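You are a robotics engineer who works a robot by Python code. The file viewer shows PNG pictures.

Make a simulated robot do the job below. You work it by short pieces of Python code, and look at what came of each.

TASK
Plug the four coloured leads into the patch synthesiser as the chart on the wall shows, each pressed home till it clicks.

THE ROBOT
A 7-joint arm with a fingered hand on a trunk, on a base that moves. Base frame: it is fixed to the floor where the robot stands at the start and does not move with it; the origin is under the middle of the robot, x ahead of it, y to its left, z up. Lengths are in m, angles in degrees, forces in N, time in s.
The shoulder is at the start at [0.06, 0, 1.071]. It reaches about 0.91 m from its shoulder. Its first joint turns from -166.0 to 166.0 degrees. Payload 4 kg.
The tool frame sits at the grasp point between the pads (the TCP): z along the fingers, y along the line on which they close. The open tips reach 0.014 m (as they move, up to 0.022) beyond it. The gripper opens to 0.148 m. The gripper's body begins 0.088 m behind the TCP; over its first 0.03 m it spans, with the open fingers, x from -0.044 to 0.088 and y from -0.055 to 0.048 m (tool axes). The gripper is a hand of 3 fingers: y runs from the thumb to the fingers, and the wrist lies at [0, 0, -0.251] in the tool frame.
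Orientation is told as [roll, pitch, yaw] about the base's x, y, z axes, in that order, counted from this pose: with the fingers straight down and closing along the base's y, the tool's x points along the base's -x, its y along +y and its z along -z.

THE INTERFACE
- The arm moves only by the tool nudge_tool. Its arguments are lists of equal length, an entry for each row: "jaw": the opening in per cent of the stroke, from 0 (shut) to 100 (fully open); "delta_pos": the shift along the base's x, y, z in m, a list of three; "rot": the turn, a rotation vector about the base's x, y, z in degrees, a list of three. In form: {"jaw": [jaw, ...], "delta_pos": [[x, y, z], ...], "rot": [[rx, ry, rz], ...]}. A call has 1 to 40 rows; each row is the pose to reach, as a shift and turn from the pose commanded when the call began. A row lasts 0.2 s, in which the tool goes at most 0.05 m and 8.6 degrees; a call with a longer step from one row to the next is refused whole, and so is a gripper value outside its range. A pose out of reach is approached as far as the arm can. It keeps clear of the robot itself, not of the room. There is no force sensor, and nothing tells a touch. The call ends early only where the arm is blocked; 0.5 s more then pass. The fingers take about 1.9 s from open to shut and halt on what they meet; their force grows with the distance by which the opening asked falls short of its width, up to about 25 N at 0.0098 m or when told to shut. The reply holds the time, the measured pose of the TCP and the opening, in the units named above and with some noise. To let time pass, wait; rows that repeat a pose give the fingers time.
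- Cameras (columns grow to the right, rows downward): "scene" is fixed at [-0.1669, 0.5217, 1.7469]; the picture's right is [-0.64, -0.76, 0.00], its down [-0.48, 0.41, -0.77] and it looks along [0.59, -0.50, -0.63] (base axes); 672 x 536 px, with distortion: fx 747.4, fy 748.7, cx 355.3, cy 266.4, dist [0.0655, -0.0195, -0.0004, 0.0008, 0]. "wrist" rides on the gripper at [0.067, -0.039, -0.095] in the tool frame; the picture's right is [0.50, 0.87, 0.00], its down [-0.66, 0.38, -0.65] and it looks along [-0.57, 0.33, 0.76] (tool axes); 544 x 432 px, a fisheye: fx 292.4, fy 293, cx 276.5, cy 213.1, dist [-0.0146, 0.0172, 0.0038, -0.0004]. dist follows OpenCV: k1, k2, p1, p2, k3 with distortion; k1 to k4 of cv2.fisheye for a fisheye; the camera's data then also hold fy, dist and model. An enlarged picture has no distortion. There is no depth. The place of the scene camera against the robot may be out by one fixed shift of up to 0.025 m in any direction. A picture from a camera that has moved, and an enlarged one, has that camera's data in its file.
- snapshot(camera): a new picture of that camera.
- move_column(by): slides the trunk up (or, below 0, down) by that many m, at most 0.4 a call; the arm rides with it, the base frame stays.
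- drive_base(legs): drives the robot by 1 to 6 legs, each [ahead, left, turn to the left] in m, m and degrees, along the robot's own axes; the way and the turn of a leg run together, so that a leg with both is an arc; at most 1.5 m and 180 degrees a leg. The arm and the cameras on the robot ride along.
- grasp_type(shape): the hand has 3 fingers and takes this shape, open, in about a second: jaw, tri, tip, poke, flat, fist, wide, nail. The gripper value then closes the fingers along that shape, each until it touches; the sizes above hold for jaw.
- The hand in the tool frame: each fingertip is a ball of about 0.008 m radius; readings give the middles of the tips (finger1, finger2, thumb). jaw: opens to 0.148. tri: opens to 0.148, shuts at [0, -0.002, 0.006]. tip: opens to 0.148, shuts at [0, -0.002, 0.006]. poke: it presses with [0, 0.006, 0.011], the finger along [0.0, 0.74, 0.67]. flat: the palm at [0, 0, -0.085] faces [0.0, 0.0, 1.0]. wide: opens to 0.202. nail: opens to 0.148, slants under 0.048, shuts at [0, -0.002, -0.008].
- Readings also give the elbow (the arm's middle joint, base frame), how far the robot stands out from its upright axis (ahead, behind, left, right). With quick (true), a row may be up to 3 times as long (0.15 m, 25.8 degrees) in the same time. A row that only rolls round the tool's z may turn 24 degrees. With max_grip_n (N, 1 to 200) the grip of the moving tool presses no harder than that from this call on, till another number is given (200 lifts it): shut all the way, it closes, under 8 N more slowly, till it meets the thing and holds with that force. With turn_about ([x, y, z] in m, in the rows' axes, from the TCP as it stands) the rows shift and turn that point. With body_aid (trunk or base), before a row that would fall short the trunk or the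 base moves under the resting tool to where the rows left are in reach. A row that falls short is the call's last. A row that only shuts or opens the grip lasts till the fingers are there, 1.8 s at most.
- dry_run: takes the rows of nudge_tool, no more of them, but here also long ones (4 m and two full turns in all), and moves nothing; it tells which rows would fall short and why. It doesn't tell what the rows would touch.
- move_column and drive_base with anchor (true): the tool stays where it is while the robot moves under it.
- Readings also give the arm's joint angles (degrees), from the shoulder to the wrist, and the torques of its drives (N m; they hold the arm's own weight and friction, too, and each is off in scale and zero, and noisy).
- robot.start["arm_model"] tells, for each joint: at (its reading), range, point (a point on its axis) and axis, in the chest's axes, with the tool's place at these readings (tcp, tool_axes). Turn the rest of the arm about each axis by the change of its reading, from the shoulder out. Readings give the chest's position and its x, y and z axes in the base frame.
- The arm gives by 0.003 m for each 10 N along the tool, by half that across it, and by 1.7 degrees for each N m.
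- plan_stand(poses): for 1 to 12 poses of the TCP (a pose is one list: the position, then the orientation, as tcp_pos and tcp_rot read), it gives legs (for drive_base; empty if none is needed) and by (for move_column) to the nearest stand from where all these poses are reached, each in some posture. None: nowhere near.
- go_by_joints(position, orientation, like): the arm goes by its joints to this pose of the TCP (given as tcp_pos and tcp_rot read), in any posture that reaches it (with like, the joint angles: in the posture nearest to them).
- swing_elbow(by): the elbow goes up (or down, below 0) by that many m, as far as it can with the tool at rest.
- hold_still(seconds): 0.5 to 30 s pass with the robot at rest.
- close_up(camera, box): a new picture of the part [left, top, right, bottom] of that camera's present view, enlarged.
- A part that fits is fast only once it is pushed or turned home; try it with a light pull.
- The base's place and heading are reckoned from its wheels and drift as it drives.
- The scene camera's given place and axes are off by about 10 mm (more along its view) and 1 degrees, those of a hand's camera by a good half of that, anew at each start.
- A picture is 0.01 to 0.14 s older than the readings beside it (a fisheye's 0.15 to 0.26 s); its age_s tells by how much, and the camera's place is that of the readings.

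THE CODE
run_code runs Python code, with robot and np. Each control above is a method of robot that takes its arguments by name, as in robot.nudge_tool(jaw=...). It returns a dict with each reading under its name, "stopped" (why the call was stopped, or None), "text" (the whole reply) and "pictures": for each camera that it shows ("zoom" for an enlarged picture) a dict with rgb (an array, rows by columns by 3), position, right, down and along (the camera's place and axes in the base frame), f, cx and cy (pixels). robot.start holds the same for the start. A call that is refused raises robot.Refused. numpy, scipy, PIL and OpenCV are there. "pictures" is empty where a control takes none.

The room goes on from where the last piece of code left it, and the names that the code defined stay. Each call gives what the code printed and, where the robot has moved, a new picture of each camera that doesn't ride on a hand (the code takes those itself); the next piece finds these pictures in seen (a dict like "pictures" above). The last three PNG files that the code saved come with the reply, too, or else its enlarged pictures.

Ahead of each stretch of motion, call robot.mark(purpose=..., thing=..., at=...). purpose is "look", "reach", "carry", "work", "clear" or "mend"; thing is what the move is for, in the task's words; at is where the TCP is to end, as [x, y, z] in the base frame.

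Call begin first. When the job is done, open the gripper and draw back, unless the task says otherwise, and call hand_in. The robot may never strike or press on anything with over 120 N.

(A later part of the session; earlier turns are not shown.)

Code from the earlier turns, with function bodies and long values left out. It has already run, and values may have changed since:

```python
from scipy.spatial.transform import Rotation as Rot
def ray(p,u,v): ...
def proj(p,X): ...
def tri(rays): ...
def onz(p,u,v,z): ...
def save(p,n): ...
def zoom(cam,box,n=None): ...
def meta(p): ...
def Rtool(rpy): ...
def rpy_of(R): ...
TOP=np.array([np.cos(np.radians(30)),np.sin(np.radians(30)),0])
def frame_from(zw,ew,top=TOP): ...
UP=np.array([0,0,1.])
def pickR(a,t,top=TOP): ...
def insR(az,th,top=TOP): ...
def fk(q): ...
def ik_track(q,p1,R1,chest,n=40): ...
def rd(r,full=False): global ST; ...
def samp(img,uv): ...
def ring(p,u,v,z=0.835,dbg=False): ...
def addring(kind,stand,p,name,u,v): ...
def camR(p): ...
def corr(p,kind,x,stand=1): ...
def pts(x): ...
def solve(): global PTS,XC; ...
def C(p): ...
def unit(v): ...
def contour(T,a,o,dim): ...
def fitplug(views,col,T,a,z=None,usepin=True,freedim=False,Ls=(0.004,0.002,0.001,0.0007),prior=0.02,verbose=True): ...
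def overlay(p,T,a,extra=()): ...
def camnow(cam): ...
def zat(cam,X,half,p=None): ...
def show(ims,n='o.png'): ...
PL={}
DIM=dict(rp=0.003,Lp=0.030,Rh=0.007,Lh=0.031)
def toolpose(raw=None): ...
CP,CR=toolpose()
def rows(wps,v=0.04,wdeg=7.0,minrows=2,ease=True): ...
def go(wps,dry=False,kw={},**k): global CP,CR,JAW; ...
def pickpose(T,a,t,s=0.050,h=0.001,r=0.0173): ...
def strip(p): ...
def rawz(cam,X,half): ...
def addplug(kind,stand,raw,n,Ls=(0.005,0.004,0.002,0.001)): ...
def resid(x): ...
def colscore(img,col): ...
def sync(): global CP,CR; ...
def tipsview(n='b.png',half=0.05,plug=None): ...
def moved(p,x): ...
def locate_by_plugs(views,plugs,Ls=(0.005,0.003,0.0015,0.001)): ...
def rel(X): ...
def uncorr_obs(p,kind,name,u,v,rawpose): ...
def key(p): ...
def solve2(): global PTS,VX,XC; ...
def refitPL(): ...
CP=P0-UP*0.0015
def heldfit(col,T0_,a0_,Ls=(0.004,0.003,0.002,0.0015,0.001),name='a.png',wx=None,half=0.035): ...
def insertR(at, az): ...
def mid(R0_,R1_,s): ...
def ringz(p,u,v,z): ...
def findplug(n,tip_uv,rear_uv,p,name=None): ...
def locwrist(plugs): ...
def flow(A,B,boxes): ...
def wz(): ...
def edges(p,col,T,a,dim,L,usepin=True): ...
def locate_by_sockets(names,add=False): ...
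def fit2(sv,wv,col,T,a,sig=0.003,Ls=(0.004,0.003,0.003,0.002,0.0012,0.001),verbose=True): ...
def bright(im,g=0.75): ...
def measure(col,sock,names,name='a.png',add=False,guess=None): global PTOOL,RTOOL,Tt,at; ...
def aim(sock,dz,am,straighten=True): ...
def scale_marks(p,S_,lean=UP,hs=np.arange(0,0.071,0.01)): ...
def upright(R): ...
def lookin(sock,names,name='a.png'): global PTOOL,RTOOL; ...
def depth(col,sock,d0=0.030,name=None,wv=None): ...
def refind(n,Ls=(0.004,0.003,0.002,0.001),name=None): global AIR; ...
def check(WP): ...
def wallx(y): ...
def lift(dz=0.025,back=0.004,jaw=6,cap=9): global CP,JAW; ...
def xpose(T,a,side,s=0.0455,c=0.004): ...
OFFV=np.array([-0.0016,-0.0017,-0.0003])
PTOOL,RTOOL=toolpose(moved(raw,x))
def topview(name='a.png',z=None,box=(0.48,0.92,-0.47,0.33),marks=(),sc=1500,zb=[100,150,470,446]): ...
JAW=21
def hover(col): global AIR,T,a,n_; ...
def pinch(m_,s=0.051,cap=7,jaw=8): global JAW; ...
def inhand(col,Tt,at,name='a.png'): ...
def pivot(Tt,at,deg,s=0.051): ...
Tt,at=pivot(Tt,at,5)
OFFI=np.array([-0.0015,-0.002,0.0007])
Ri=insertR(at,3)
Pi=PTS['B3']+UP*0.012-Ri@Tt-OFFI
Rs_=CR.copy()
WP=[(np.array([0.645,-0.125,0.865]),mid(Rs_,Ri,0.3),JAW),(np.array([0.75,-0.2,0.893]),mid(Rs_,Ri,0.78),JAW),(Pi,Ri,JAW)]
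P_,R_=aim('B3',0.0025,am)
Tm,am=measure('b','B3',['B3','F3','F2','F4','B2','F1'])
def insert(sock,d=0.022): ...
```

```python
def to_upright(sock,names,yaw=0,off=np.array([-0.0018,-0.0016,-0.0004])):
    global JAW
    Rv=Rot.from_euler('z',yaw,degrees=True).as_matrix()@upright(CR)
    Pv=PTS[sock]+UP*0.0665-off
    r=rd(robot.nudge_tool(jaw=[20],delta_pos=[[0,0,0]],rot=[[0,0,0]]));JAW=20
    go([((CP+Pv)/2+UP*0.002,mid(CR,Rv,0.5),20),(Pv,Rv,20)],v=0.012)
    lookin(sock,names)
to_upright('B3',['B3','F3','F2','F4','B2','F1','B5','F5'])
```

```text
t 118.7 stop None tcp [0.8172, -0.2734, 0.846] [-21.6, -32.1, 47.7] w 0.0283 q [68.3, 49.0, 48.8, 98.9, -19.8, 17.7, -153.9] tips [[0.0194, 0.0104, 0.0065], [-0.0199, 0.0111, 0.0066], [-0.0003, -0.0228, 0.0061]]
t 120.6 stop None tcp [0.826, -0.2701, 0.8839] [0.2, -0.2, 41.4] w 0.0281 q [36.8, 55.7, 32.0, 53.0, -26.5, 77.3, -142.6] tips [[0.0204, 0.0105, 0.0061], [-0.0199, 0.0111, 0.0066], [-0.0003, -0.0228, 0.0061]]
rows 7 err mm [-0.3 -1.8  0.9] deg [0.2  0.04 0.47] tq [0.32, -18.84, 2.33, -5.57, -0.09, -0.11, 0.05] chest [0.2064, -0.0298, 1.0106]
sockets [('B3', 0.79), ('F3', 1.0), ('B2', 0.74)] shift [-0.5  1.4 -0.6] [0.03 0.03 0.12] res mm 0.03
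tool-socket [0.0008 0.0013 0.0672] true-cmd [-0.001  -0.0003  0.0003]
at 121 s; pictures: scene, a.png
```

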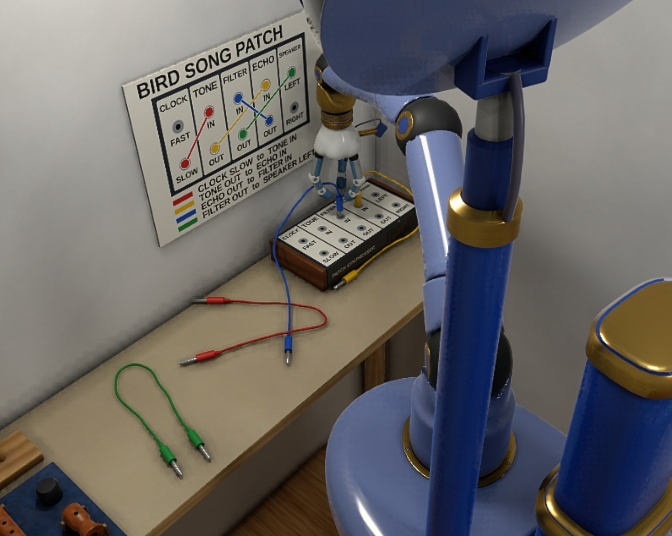

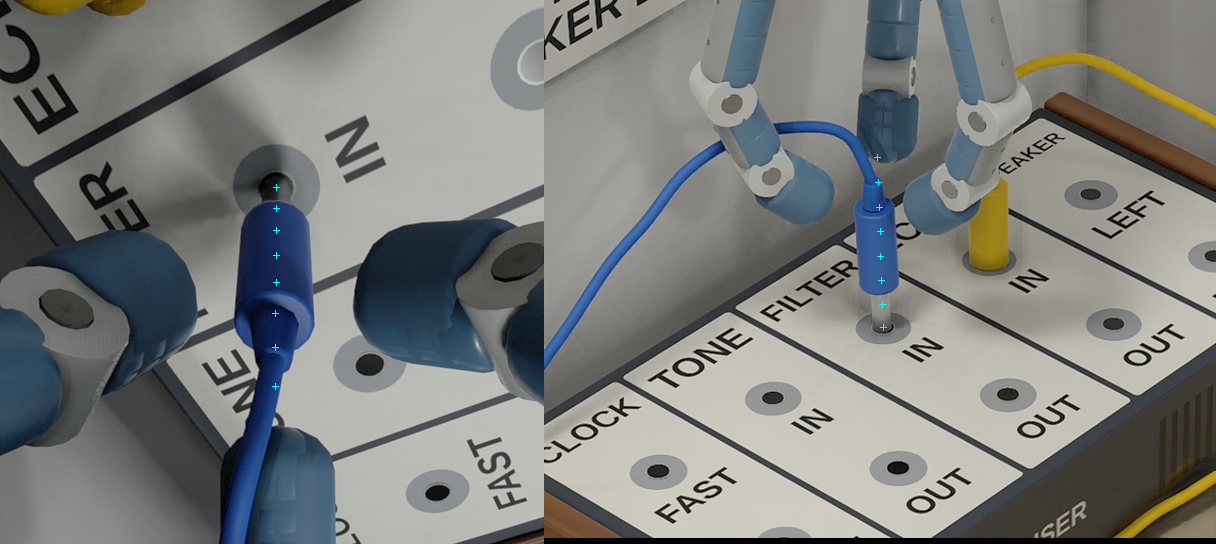

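```python
def press(col,sock,names,zend=0.0325):
    global JAW
    d=PTS[sock]-PTOOL;P0=CP+np.array([d[0],d[1],0]);dz=(PTOOL-PTS[sock])[2]-zend
    go([(P0-UP*0.001,CR,4)],v=0.004,minrows=3,kw=dict(max_grip_n=12));tq0=np.array(ST['joint torques'])
    go([(P0-UP*dz,CR,4)],v=0.005)
    print('dtq',np.array(ST['joint torques'])-tq0)
    lookin(sock,names);d,im=depth(col,sock);show([im],'b.png')
robot.mark(purpose='work',thing='blue lead, first plug: press home',at=(PTS['B3']+UP*0.04).tolist())
press('b','B3',['F3','F2','F4','B2','F1','B5','F5'])
```

```text
t 122.9 stop None tcp [0.8264, -0.2719, 0.8825] [0.1, -0.2, 41.4] w 0.0083 q [37.1, 55.7, 32.0, 53.4, -26.5, 77.0, -142.7] tips [[0.0059, 0.0042, 0.0039], [-0.0071, 0.0041, 0.0036], [-0.0001, -0.0097, 0.0047]]
rows 3 err mm [-1.2 -0.6  0.8] deg [0.08 0.01 0.56] tq [0.14, -18.35, 2.34, -5.68, -0.02, -0.02, 0.02] chest [0.2066, -0.0298, 1.0106]
t 124.9 stop None tcp [0.826, -0.2705, 0.8597] [-0.3, -0.4, 41.4] w 0.0088 q [37.3, 56.7, 31.5, 55.9, -26.9, 73.2, -141.9] tips [[0.0067, 0.0042, 0.003], [-0.0076, 0.0045, 0.0038], [-0.0001, -0.0097, 0.0047]]
rows 8 err mm [-1.3 -0.4 10.7] deg [-0.01 -0.42  0.44] tq [1.16, -7.24, -0.47, 0.46, -0.37, -0.15, 0.02] chest [0.2046, -0.0295, 1.0112]
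time_s: 124.9
tcp_pos: [0.826, -0.2705, 0.8597]
tcp_rot: [-0.3, -0.4, 41.4]
width: 0.0088
shape: jaw
fingertips: [[0.0067, 0.0042, 0.003], [-0.0076, 0.0045, 0.0038], [-0.0001, -0.0097, 0.0047]]
joint angles: [37.3, 56.7, 31.5, 55.9, -26.9, 73.2, -141.9]
joint torques: [1.16, -7.24, -0.47, 0.46, -0.37, -0.15, 0.02]
elbow: [0.5133, -0.1993, 1.1673]
joints allow a turn about the tool's z of: [340.0, -40.0]
trunk travel left (down, up): [-0.446, 0.144]
robot x, y, heading: [0.2064, -0.0309, -0.1]
stands out: [0.671, 0.34, 0.323, 0.344]
chest position: [0.2046, -0.0295, 1.0112]
chest axes: [[1.0, -0.0009, 0.0014], [0.0009, 1.0, -0.0007], [-0.0014, 0.0007, 1.0]]
dtq [ 1.02 11.11 -2.81  6.14 -0.35 -0.13  0.  ]
sockets [('F3', 1.0), ('F2', 0.53)] shift [-0.4 -0.4 -0.1] [-0.02  0.02  0.09] res mm 0.01
tool-socket [-0.0009 -0.0004  0.0428] true-cmd [-0.0019 -0.0007  0.0106]
B3 depth mm 29.49 lo 10 -0.0 hi 0 None
at 125 s; pictures: scene, a.png, b.png
```

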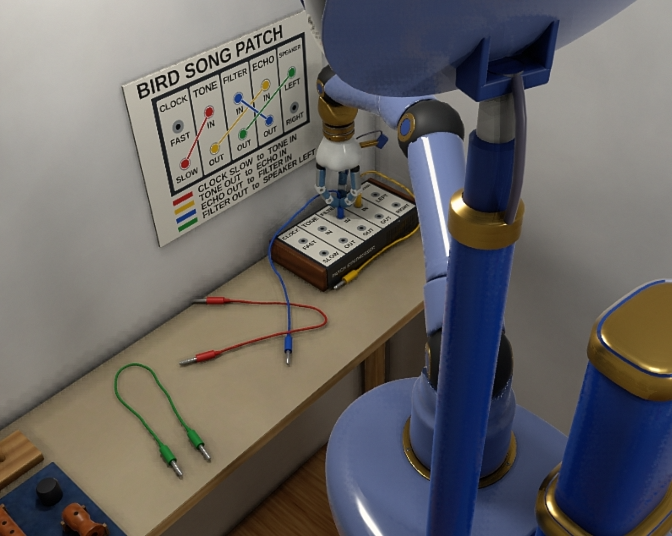

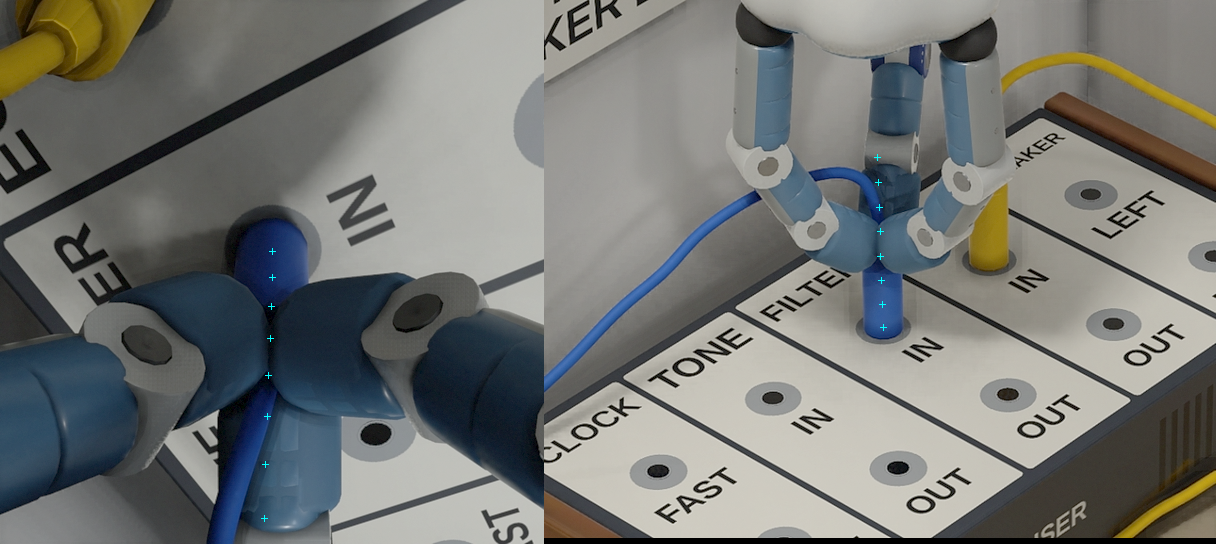

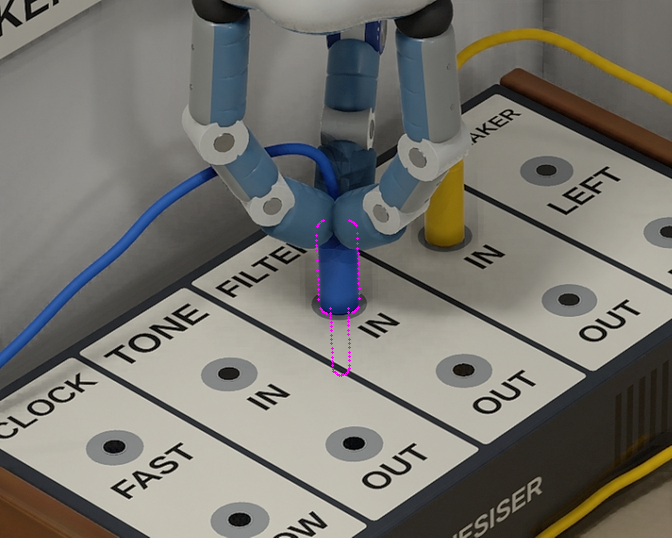

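```python
refind('r2');T,a=PL['r2'];n_=np.cross(UP,a)
OFFP=np.array([-0.0015,0.0,0.0012])
Pp,Rp=pickpose(T,a,58,s=0.051,h=0.0,r=0.0157);Pp=Pp-OFFP
robot.mark(purpose='clear',thing='blue lead, first plug',at=(CP+UP*0.085).tolist())
go([(CP+UP*0.011,CR,12,0.005),(CP+UP*0.085+np.array([-0.008,0,0]),CR,18)],v=0.028)
d,im=depth('b','B3',name='b.png')
WP=[(np.array([0.75,-0.12,0.945]),mid(CR,Rp,0.35),18),(Pp+np.array([-0.003,-0.02,0.075]),mid(CR,Rp,0.88),18),(Pp+UP*0.03,Rp,18,0.025),(Pp+UP*0.008,Rp,18,0.015)]
check(WP);topview('a.png',box=(0.5,0.9,-0.3,0.25))
```

```text
r T [0.7291 0.171  0.768 ] a [0.3289 0.9444 0.    ] n [[28, 13, 28, 11]] medres 0.98 
t 126.6 stop None tcp [0.8188, -0.2717, 0.9356] [0.0, -0.1, 41.3] w 0.0254 q [37.3, 51.8, 32.4, 51.1, -25.0, 82.6, -143.9] tips [[0.0183, 0.0096, 0.0064], [-0.018, 0.0116, 0.006], [-0.0007, -0.0209, 0.0061]]
rows 6 err mm [-1.7 -1.   0.5] deg [ 0.19 -0.06  0.53] tq [-0.22, -17.46, 1.84, -6.05, -0.04, 0.08, 0.01] chest [0.206, -0.0301, 1.0106]
B3 depth mm 29.52 lo 10 0.0 hi 10 -0.43
[  36.   41.   28.   72.    2.   84. -105.] 0.0 [ 0.474 -0.158  1.245] [ 0.787 -0.214  1.174]
[ 34.  39.  30. 116.  56.  44. -84.] 0.0 [ 0.472 -0.146  1.253] [ 0.672 -0.095  1.001]
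[ 29.  45.  26. 121.  81.  40. -98.] 0.0 [ 0.502 -0.145  1.225] [ 0.644 -0.079  0.939]
[  22.   47.   17.  120.   87.   45. -103.] 0.0 [ 0.52  -0.121  1.215] [ 0.644 -0.079  0.917]
at 127 s; pictures: scene, b.png, a.png
```

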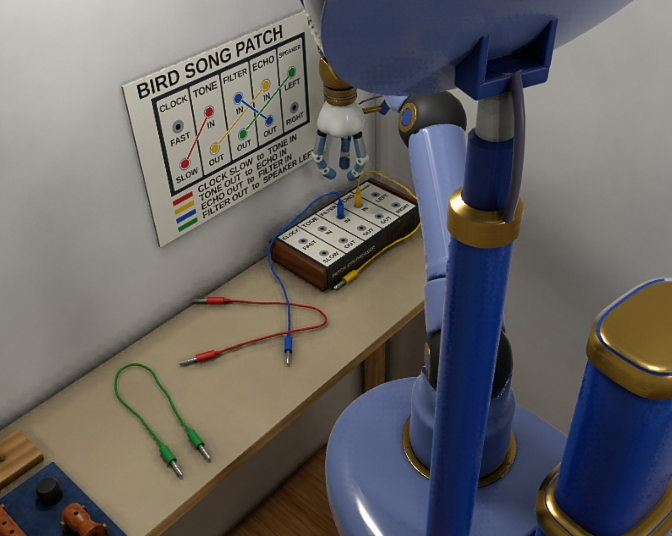

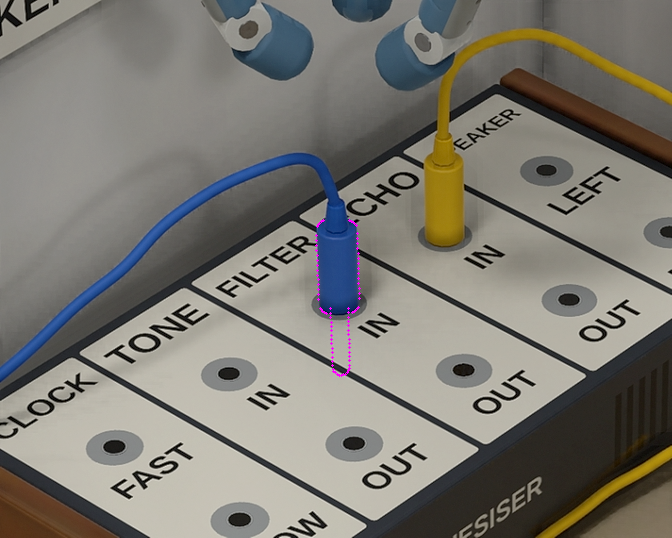

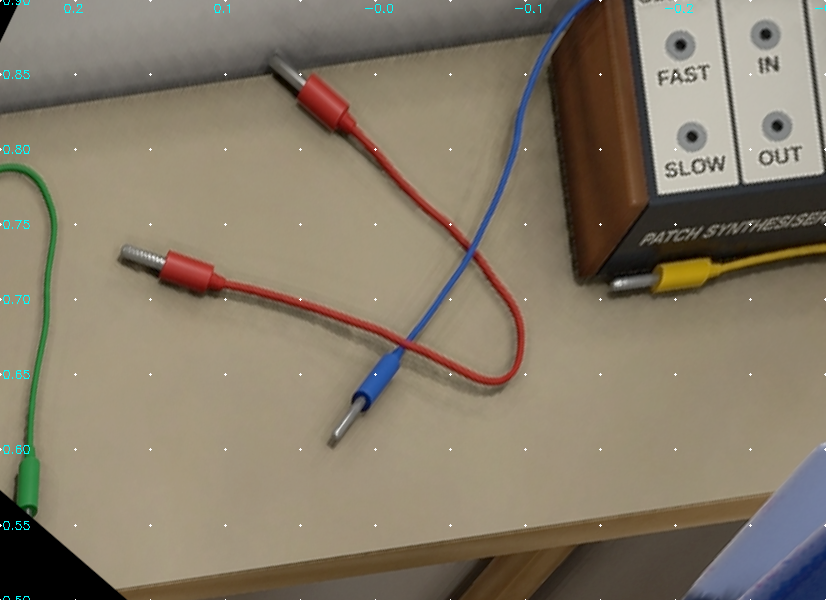

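```python
import inspect
fs=[k for k,v in globals().items() if inspect.isfunction(v)]
print(OFFP,OFFI,OFFV,TOP,DIM,PL)
topview('a.png')
show([bright(zoom('scene',[100,100,560,480])['rgb'])],'b.png')
```

```text
[-0.0015  0.      0.0012] [-0.0015 -0.002   0.0007] [-0.0016 -0.0017 -0.0003] [0.866 0.5   0.   ] {'rp': 0.003, 'Lp': 0.03, 'Rh': 0.007, 'Lh': 0.031} {'y1': (array([ 0.6449, -0.1183,  0.7679]), array([-0.0803,  0.9968,  0.    ])), 'y2': (array([ 0.5982, -0.122 ,  0.7679]), array([-0.0781,  0.9969,  0.    ])), 'r1': (array([0.7998, 0.1414, 0.7679]), array([0.4274, 0.9041, 0.    ])), 'r2': (array([0.7291, 0.171 , 0.768 ]), array([0.3289, 0.9444, 0.    ])), 'b1': (array([ 0.5644, -0.1297,  0.768 ]), array([-0.9774, -0.2112,  0.    ])), 'b2': (array([0.557 , 0.0262, 0.768 ]), array([-0.9897, -0.1433,  0.    ])), 'g1': (array([0.5254, 0.2353, 0.7679]), array([-0.9983,  0.0581,  0.    ])), 'g2': (array([0.5279, 0.2821, 0.7679]), array([-0.9985,  0.0555,  0.    ]))}
at 127 s; pictures: a.png, b.png
```

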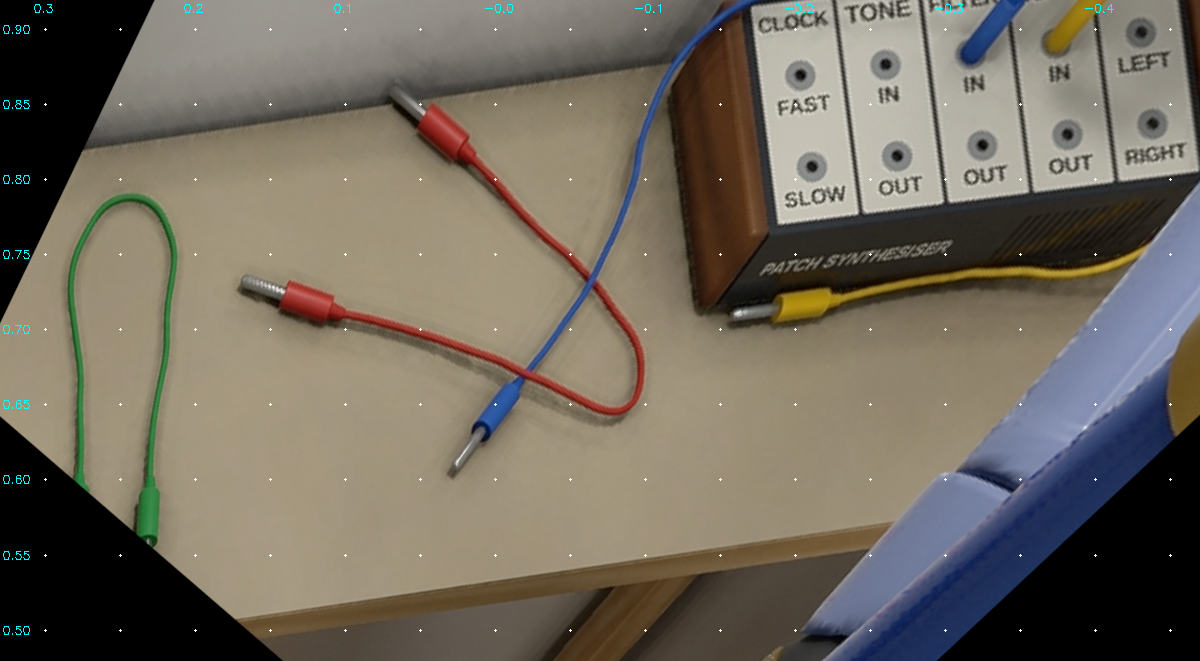

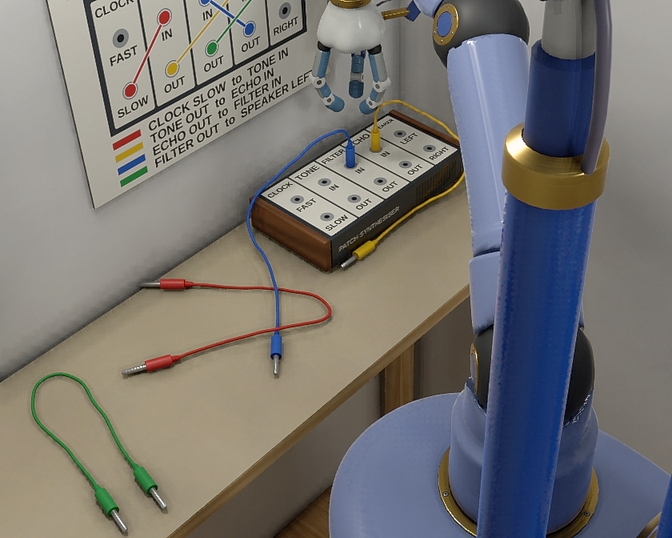

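```python
robot.mark(purpose='reach',thing='red lead plug',at=[float(x) for x in Pp])
go(WP)
m_=hover('r');print(m_)
```

```text
t 131.1 stop None tcp [0.7131, 0.1217, 0.7848] [39.1, 46.9, -61.2] w 0.0255 q [49.1, 61.4, 49.3, 120.6, 59.3, 19.0, -89.1] tips [[0.0183, 0.0096, 0.0064], [-0.018, 0.0116, 0.006], [-0.0007, -0.0209, 0.0061]]
rows 20 err mm [-0.2 -0.5  1.3] deg [-0.13 -0.45  0.19] tq [0.33, -12.54, 5.65, -1.26, 0.29, 0.71, 0.03] chest [0.2061, -0.0307, 1.0115]
r T [0.7285 0.1712 0.7687] a [0.3138 0.9493 0.0176] shift [-0.9  1.6 -0.3] n [[21, 15, 28, 11], [18, 20, 24, 11]] med 0.34
[[-0.0343  0.0001  0.0326]
 [-0.0515 -0.0183  0.0058]
 [-0.051   0.0185  0.0054]]
[-0.0512  0.0001  0.0056]
at 131 s; pictures: scene, a.png
```

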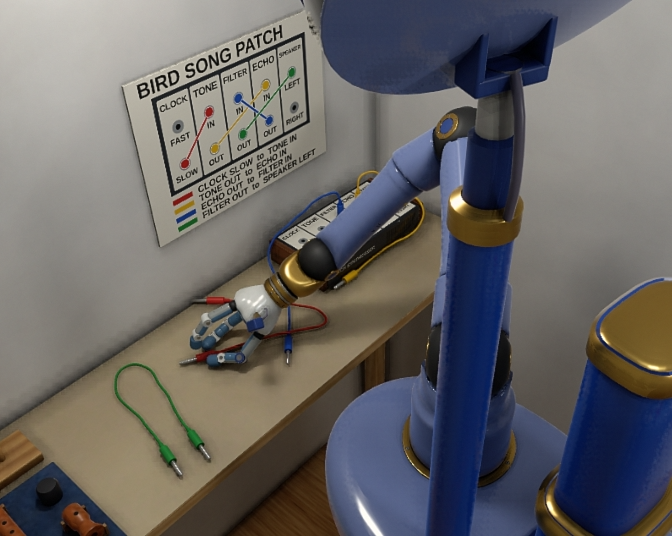

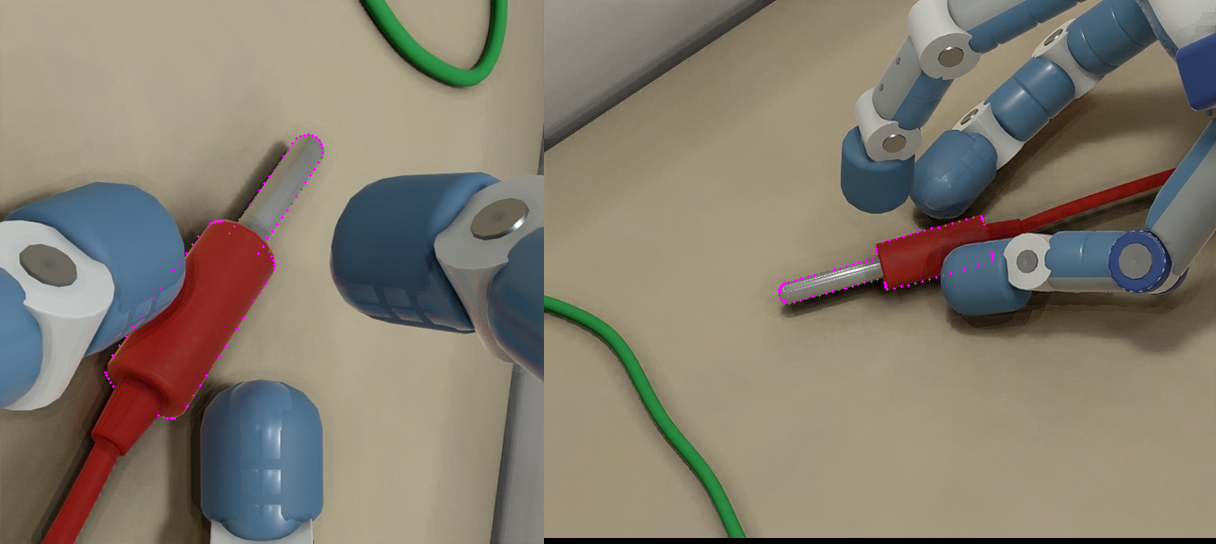

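```python
pinch(m_)
robot.mark(purpose='carry',thing='red lead plug to TONE IN',at=[float(x) for x in PTS['B2']+UP*0.06])
go([(CP+UP*0.025-a*0.004,CR,JAW)],v=0.008); AIR=True
Tt,at=inhand('r',np.array([0.015,0.010,0.048]),unit([0.45,0.27,0.85]))
```

```text
t 131.9 stop None tcp [0.7117, 0.1231, 0.7795] [39.2, 46.9, -61.1] w 0.0262 q [49.0, 62.6, 49.1, 120.2, 59.2, 18.7, -89.7] tips [[0.0183, 0.0096, 0.0064], [-0.0179, 0.0113, 0.005], [-0.0003, -0.0185, 0.0049]]
rows 2 err mm [-2.3 -0.2  1.7] deg [ 0.07 -0.46  0.26] tq [0.44, -11.86, 3.15, -1.9, 0.03, -0.39, -0.06] chest [0.2058, -0.0307, 1.0115]
t 133.4 stop None tcp [0.713, 0.1205, 0.7781] [39.2, 46.9, -61.2] w 0.0171 q [49.0, 62.7, 49.1, 120.2, 59.2, 18.5, -89.9] tips [[0.0094, 0.0057, 0.0041], [-0.0133, 0.0076, 0.0049], [-0.0004, -0.0161, 0.0048]]
t 134.6 stop None tcp [0.711, 0.1187, 0.8038] [39.1, 46.9, -61.2] w 0.0174 q [49.5, 57.7, 49.7, 121.5, 59.0, 20.9, -86.3] tips [[0.0087, 0.0046, 0.0037], [-0.0133, 0.0076, 0.0049], [0.0002, -0.0156, 0.0045]]
rows 4 err mm [-0.2  0.1  0.1] deg [-0.18 -0.45  0.24] tq [-0.09, -12.31, 5.13, -1.94, 0.16, 0.88, 0.08] chest [0.2062, -0.0307, 1.0114]
r T [0.7282 0.169  0.7923] a [ 0.2983  0.9544 -0.0061] shift [0.1 1.9 0.4] n [[9, 15, 28, 11], [5, 13, 22, 11]] med 0.16
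tool [0.0158 0.008  0.0494] [0.4687 0.2383 0.8506] theta 31.7
  s 0.0430 lat 0.0009 h 0.0174 D 0.0174
  s 0.0516 lat -0.0127 h 0.0020 D 0.0129
  s 0.0511 lat 0.0141 h 0.0019 D 0.0142
at 135 s; pictures: scene, a.png
```

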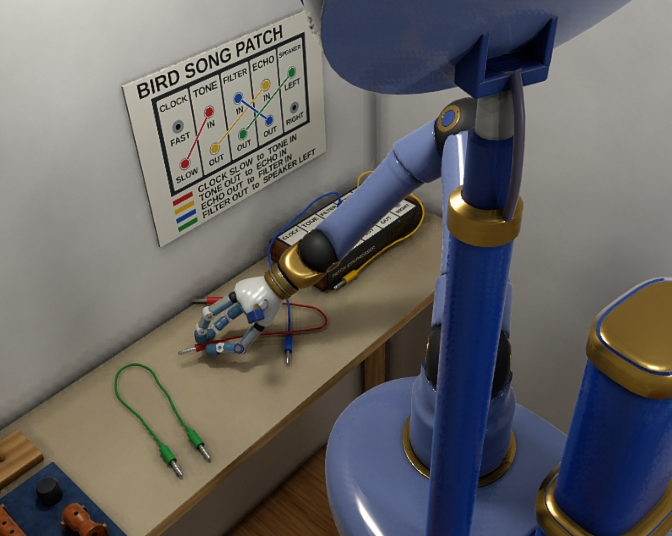

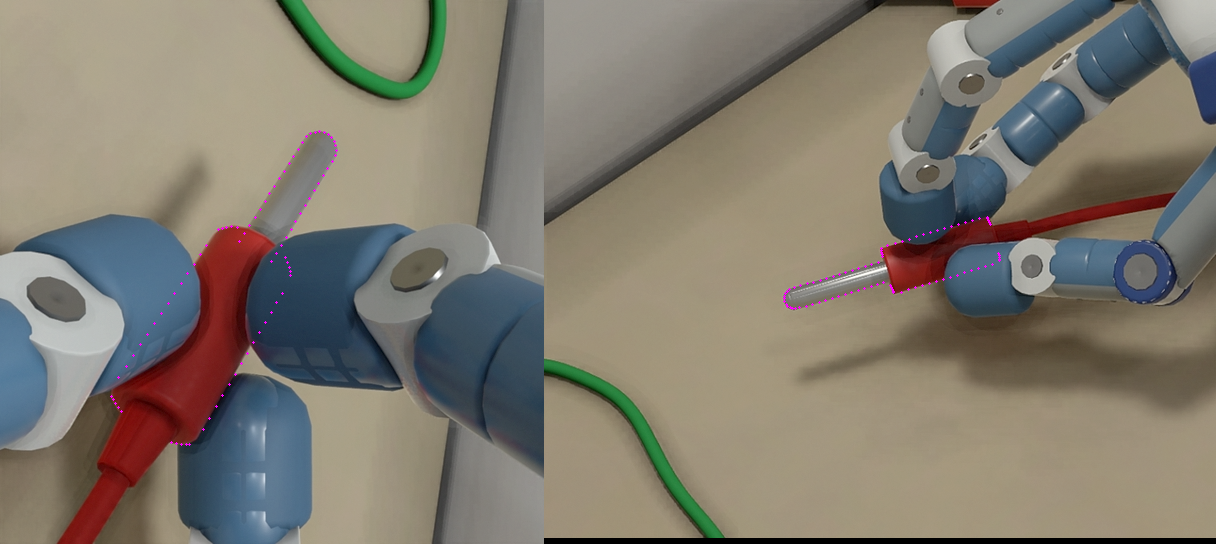

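```python
Tt0,at0=Tt.copy(),at.copy()
Tt,at=pivot(Tt,at,7)
Ri=insertR(at,3); Pi=PTS['B2']+UP*0.012-Ri@Tt-OFFI
R0=CR.copy()
WP=[(np.array([0.705,0.04,0.862]),mid(R0,Ri,0.25),JAW),(np.array([0.755,-0.12,0.897]),mid(R0,Ri,0.75),JAW),(Pi+np.array([-0.003,0.012,0.012]),Ri,JAW),(Pi,Ri,JAW,0.012)]
check(WP);print(Pi)
for w in WP: print((w[0]+w[1]@Tt).round(3))
go(WP,v=0.026,wdeg=6.5,dry=True)
```

```text
[ 39.  31.  32. 119.  45.  39. -90.] 0.0 [ 0.431 -0.142  1.286] [ 0.652 -0.12   1.048]
[  42.   21.   26.  114.   18.   27. -127.] 0.0 [ 0.392 -0.12   1.313] [ 0.65  -0.164  1.12 ]
[  57.   31.   39.  112.   -2.    9. -146.] 0.0 [ 0.395 -0.184  1.285] [ 0.65  -0.212  1.085]
[  59.   35.   42.  110.  -16.    8. -136.] 0.0 [ 0.397 -0.203  1.272] [ 0.653 -0.224  1.073]
[ 0.8099 -0.2163  0.8775]
[0.708 0.087 0.841]
[ 0.755 -0.102  0.849]
[ 0.818 -0.204  0.84 ]
[ 0.821 -0.216  0.828]
23 every row is in reach
fingertips at the last pose, as now bent (base frame): [[0.803, -0.217, 0.869], [0.817, -0.203, 0.879], [0.818, -0.23, 0.879]]
at 135 s; pictures: scene
```

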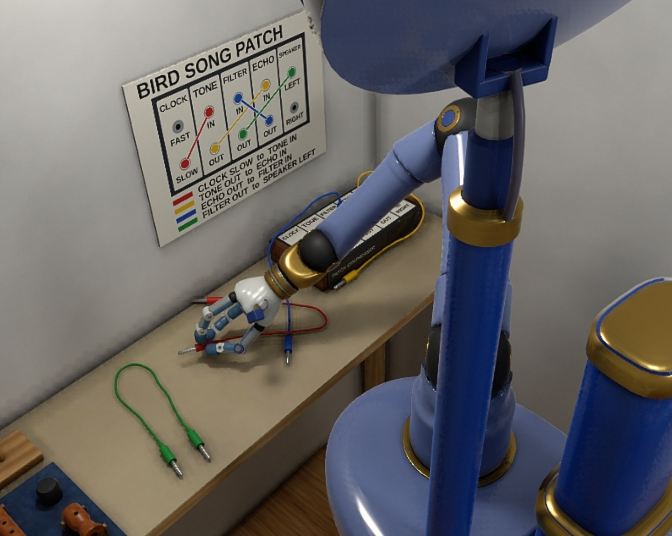

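```python
go(WP,v=0.026,wdeg=6.5)
Tm,am=measure('r','B2',['B1','B2','F1','F2','F3'])
```

```text
t 139.7 stop None tcp [0.8085, -0.2177, 0.8778] [-20.4, -33.7, 37.3] w 0.011 q [59.2, 34.7, 41.1, 110.5, -10.9, 8.2, -141.0] tips [[0.0055, 0.0037, 0.0036], [-0.012, 0.0092, 0.0054], [-0.0003, -0.0112, 0.0045]]
rows 23 err mm [-0.9 -1.1 -0.9] deg [ 0.07 -0.08  0.36] tq [0.56, -14.87, 2.77, -8.39, -0.12, -2.14, -0.08] chest [0.2059, -0.0305, 1.0115]
sockets [('B2', 1.0), ('F1', 0.71), ('F2', 1.0)] shift [-0.5  1.2  0.3] [-0.   -0.04  0.07] res mm 0.03
r T [ 0.8306 -0.2011  0.8259] a [ 0.1895  0.2438 -0.9511] shift [-0.  0. -0.] n [[5, 5, 18, 0], [0, 5, 9, 10]] med 0.6
tip-socket mm [11.24 16.59  9.64] lean deg [10.9 14. ] tool [0.0062 0.0186 0.0542] [0.2806 0.4079 0.8688] theta 29.7 true-cmd [-1.5  0.2 -0.6]
at 140 s; pictures: scene, a.png
```

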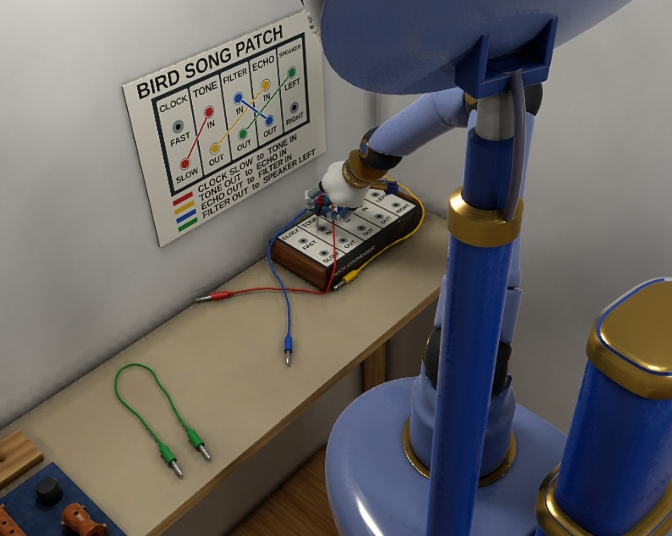

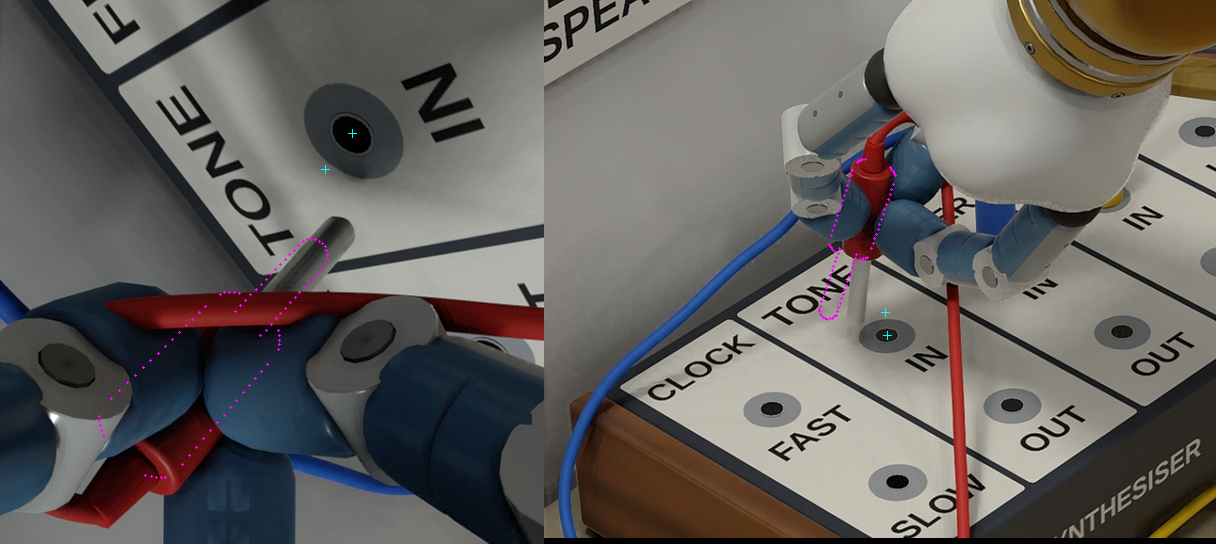

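```python
x,raw=locate_by_sockets(['B2','F2'])
sv=zat('scene',PTS['B2']+UP*0.035,0.03);wv=moved(C(zoom('wrist',[190,75,390,275])),x)
show([bright(wv['rgb']),bright(sv['rgb'])],'a.png')
show([bright(raw['rgb'])],'b.png')
print([k for k in fs])
print(wv['rgb'].shape,sv['rgb'].shape)
```

```text
sockets [('B2', 1.0), ('F2', 1.0)] shift [-0.5  1.   0.4] [0.06 0.01 0.05] res mm 0.0
['ray', 'proj', 'tri', 'onz', 'save', 'zoom', 'meta', 'pts', 'Rtool', 'rpy_of', 'frame_from', 'pickR', 'insR', 'fk', 'ik_track', 'rd', 'least_squares', 'map_coordinates', 'gaussian_filter', 'samp', 'ring', 'addring', 'camR', 'corr', 'resid', 'solve', 'C', 'colscore', 'unit', 'contour', 'edges', 'fitplug', 'overlay', 'camnow', 'zat', 'show', 'toolpose', 'rows', 'go', 'pickpose', 'strip', 'rawz', 'addplug', 'sync', 'tipsview', 'moved', 'locate_by_plugs', 'rel', 'uncorr_obs', 'key', 'solve2', 'refitPL', 'heldfit', 'insertR', 'mid', 'ringz', 'findplug', 'locwrist', 'flow', 'wz', 'fit2', 'inhand', 'locate_by_sockets', 'bright', 'measure', 'aim', 'scale_marks', 'upright', 'lookin', 'depth', 'refind', 'check', 'wallx', 'hover', 'pinch', 'lift', 'xpose', 'topview', 'pivot', 'insert', 'to_upright', 'press']
(544, 544, 3) (538, 672, 3)
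at 140 s; pictures: a.png, b.png
```

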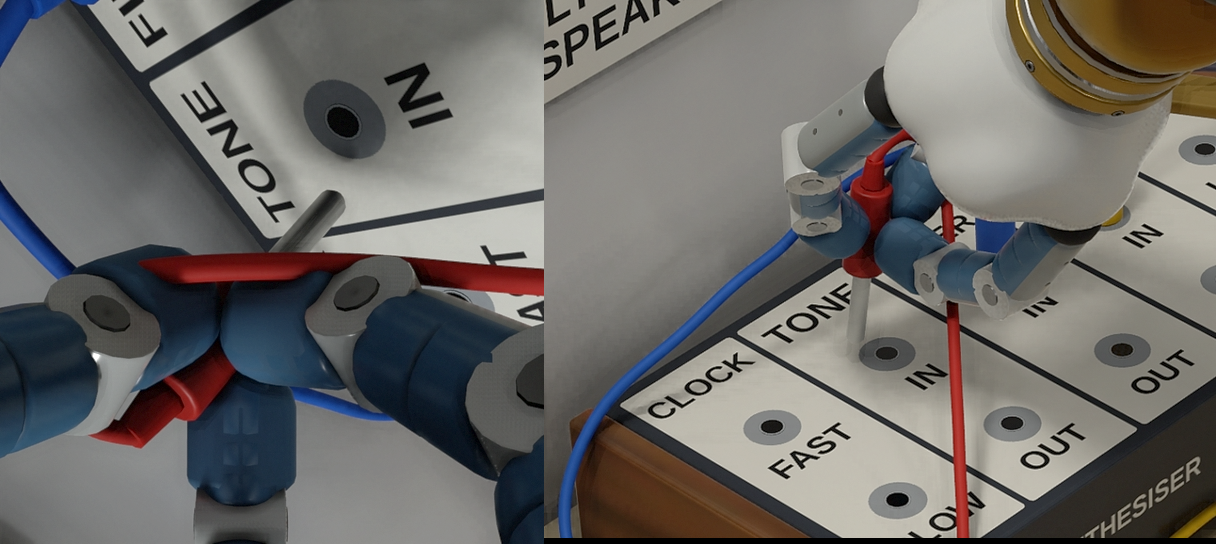

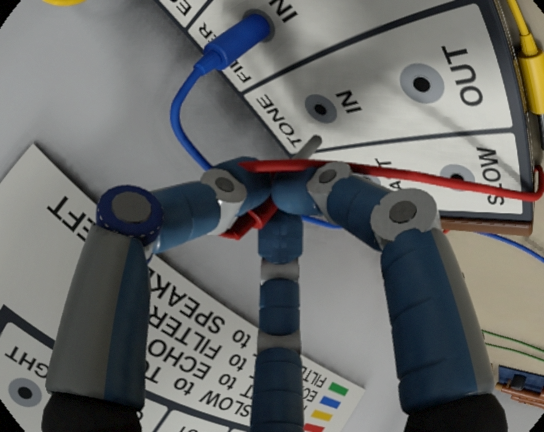

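```python
def tri2(obs):
    A=np.zeros((3,3));b=np.zeros(3)
    for p,u,v in obs:
        o,d=ray(p,u,v);M=np.eye(3)-np.outer(d,d);A+=M;b+=M@o
    X=np.linalg.solve(A,b);return X,[np.linalg.norm(np.cross(X-ray(p,u,v)[0],ray(p,u,v)[1])) for p,u,v in obs]
X1,e1=tri2([(wv,333,200),(sv,856-544,356)]);X2,e2=tri2([(wv,168,392),(sv,873-544,190)])
print(X1,e1,X2,e2,np.linalg.norm(X1-X2),unit(X1-X2))
Tm,am=measure('r','B2',['B2','F1','F2'],guess=(X1,unit(X1-X2)))
for f_ in np.array(ST['fingertips']):
    up=unit(TOP-at*(TOP@at));lat=np.cross(up,at);X=f_-Tt;print('  s %.4f lat %.4f h %.4f D %.4f'%(-X@at,X@lat,X@up,np.linalg.norm(np.cross(X,at))))
```

```text
[ 0.8214 -0.2049  0.8233] [np.float64(0.002952352404313542), np.float64(0.002952352404313357)] [ 0.8176 -0.2143  0.8859] [np.float64(0.0005624369854463242), np.float64(0.0005624369854464642)] 0.06341268874410887 [ 0.0604  0.1484 -0.9871]
sockets [('B2', 1.0), ('F1', 0.78), ('F2', 1.0)] shift [-0.5  1.2  0.2] [-0.   -0.04  0.06] res mm 0.03
r T [ 0.8212 -0.2062  0.8263] a [ 0.0517  0.1369 -0.9892] shift [ 0.1 -0.   0.1] n [[1, 9, 24, 6], [3, 9, 18, 11]] med 0.19
tip-socket mm [ 1.89 11.48 10.07] lean deg [3.  7.8] tool [0.0147 0.018  0.0478] [0.4469 0.3838 0.8081] theta 36.1 true-cmd [-1.5  0.2 -0.6]
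  s 0.0453 lat 0.0018 h 0.0137 D 0.0138
  s 0.0496 lat -0.0114 h 0.0015 D 0.0115
  s 0.0529 lat 0.0118 h 0.0038 D 0.0124
at 140 s; pictures: a.png
```

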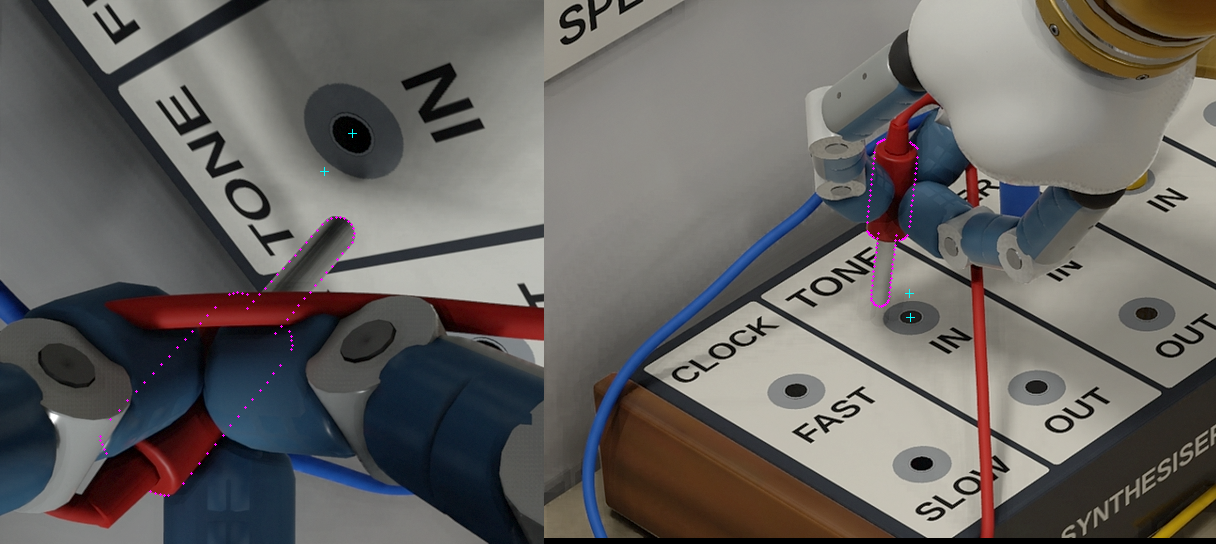

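```python
P_,R_=aim('B2',0.0025,am); go([(P_,R_,JAW)],v=0.006)
Tm,am=measure('r','B2',['B2','F1','F2','F3'])
```

```text
t 140.6 stop None tcp [0.8105, -0.2223, 0.8709] [-25.7, -26.3, 40.3] w 0.0101 q [44.0, 30.5, 25.5, 110.0, -14.3, 7.5, -136.1] tips [[0.0079, 0.0049, 0.0051], [-0.0109, 0.0068, 0.0051], [-0.0003, -0.0119, 0.0048]]
rows 2 err mm [-0.1 -1.1  1. ] deg [-0.22  0.05  0.65] tq [0.0, -13.18, 1.54, -5.71, -0.09, -0.51, 0.02] chest [0.2062, -0.0309, 1.0115]
sockets [('B2', 0.88), ('F2', 1.0)] shift [-0.8 -0.4 -0.2] [-0.04  0.13 -0.2 ] res mm 0.05
r T [ 0.8089 -0.2229  0.8234] a [-0.2205 -0.0613 -0.9735] shift [-0.1 -0.  -0.1] n [[0, 0, 5, 7], [2, 0, 7, 11]] med 0.37
tip-socket mm [-10.38  -5.23   7.18] lean deg [-12.6  -3.5] tool [0.0224 0.0188 0.0391] [0.6155 0.4224 0.6654] theta 48.3 true-cmd [-0.9 -1.6  0.8]
at 142 s; pictures: scene, a.png
```

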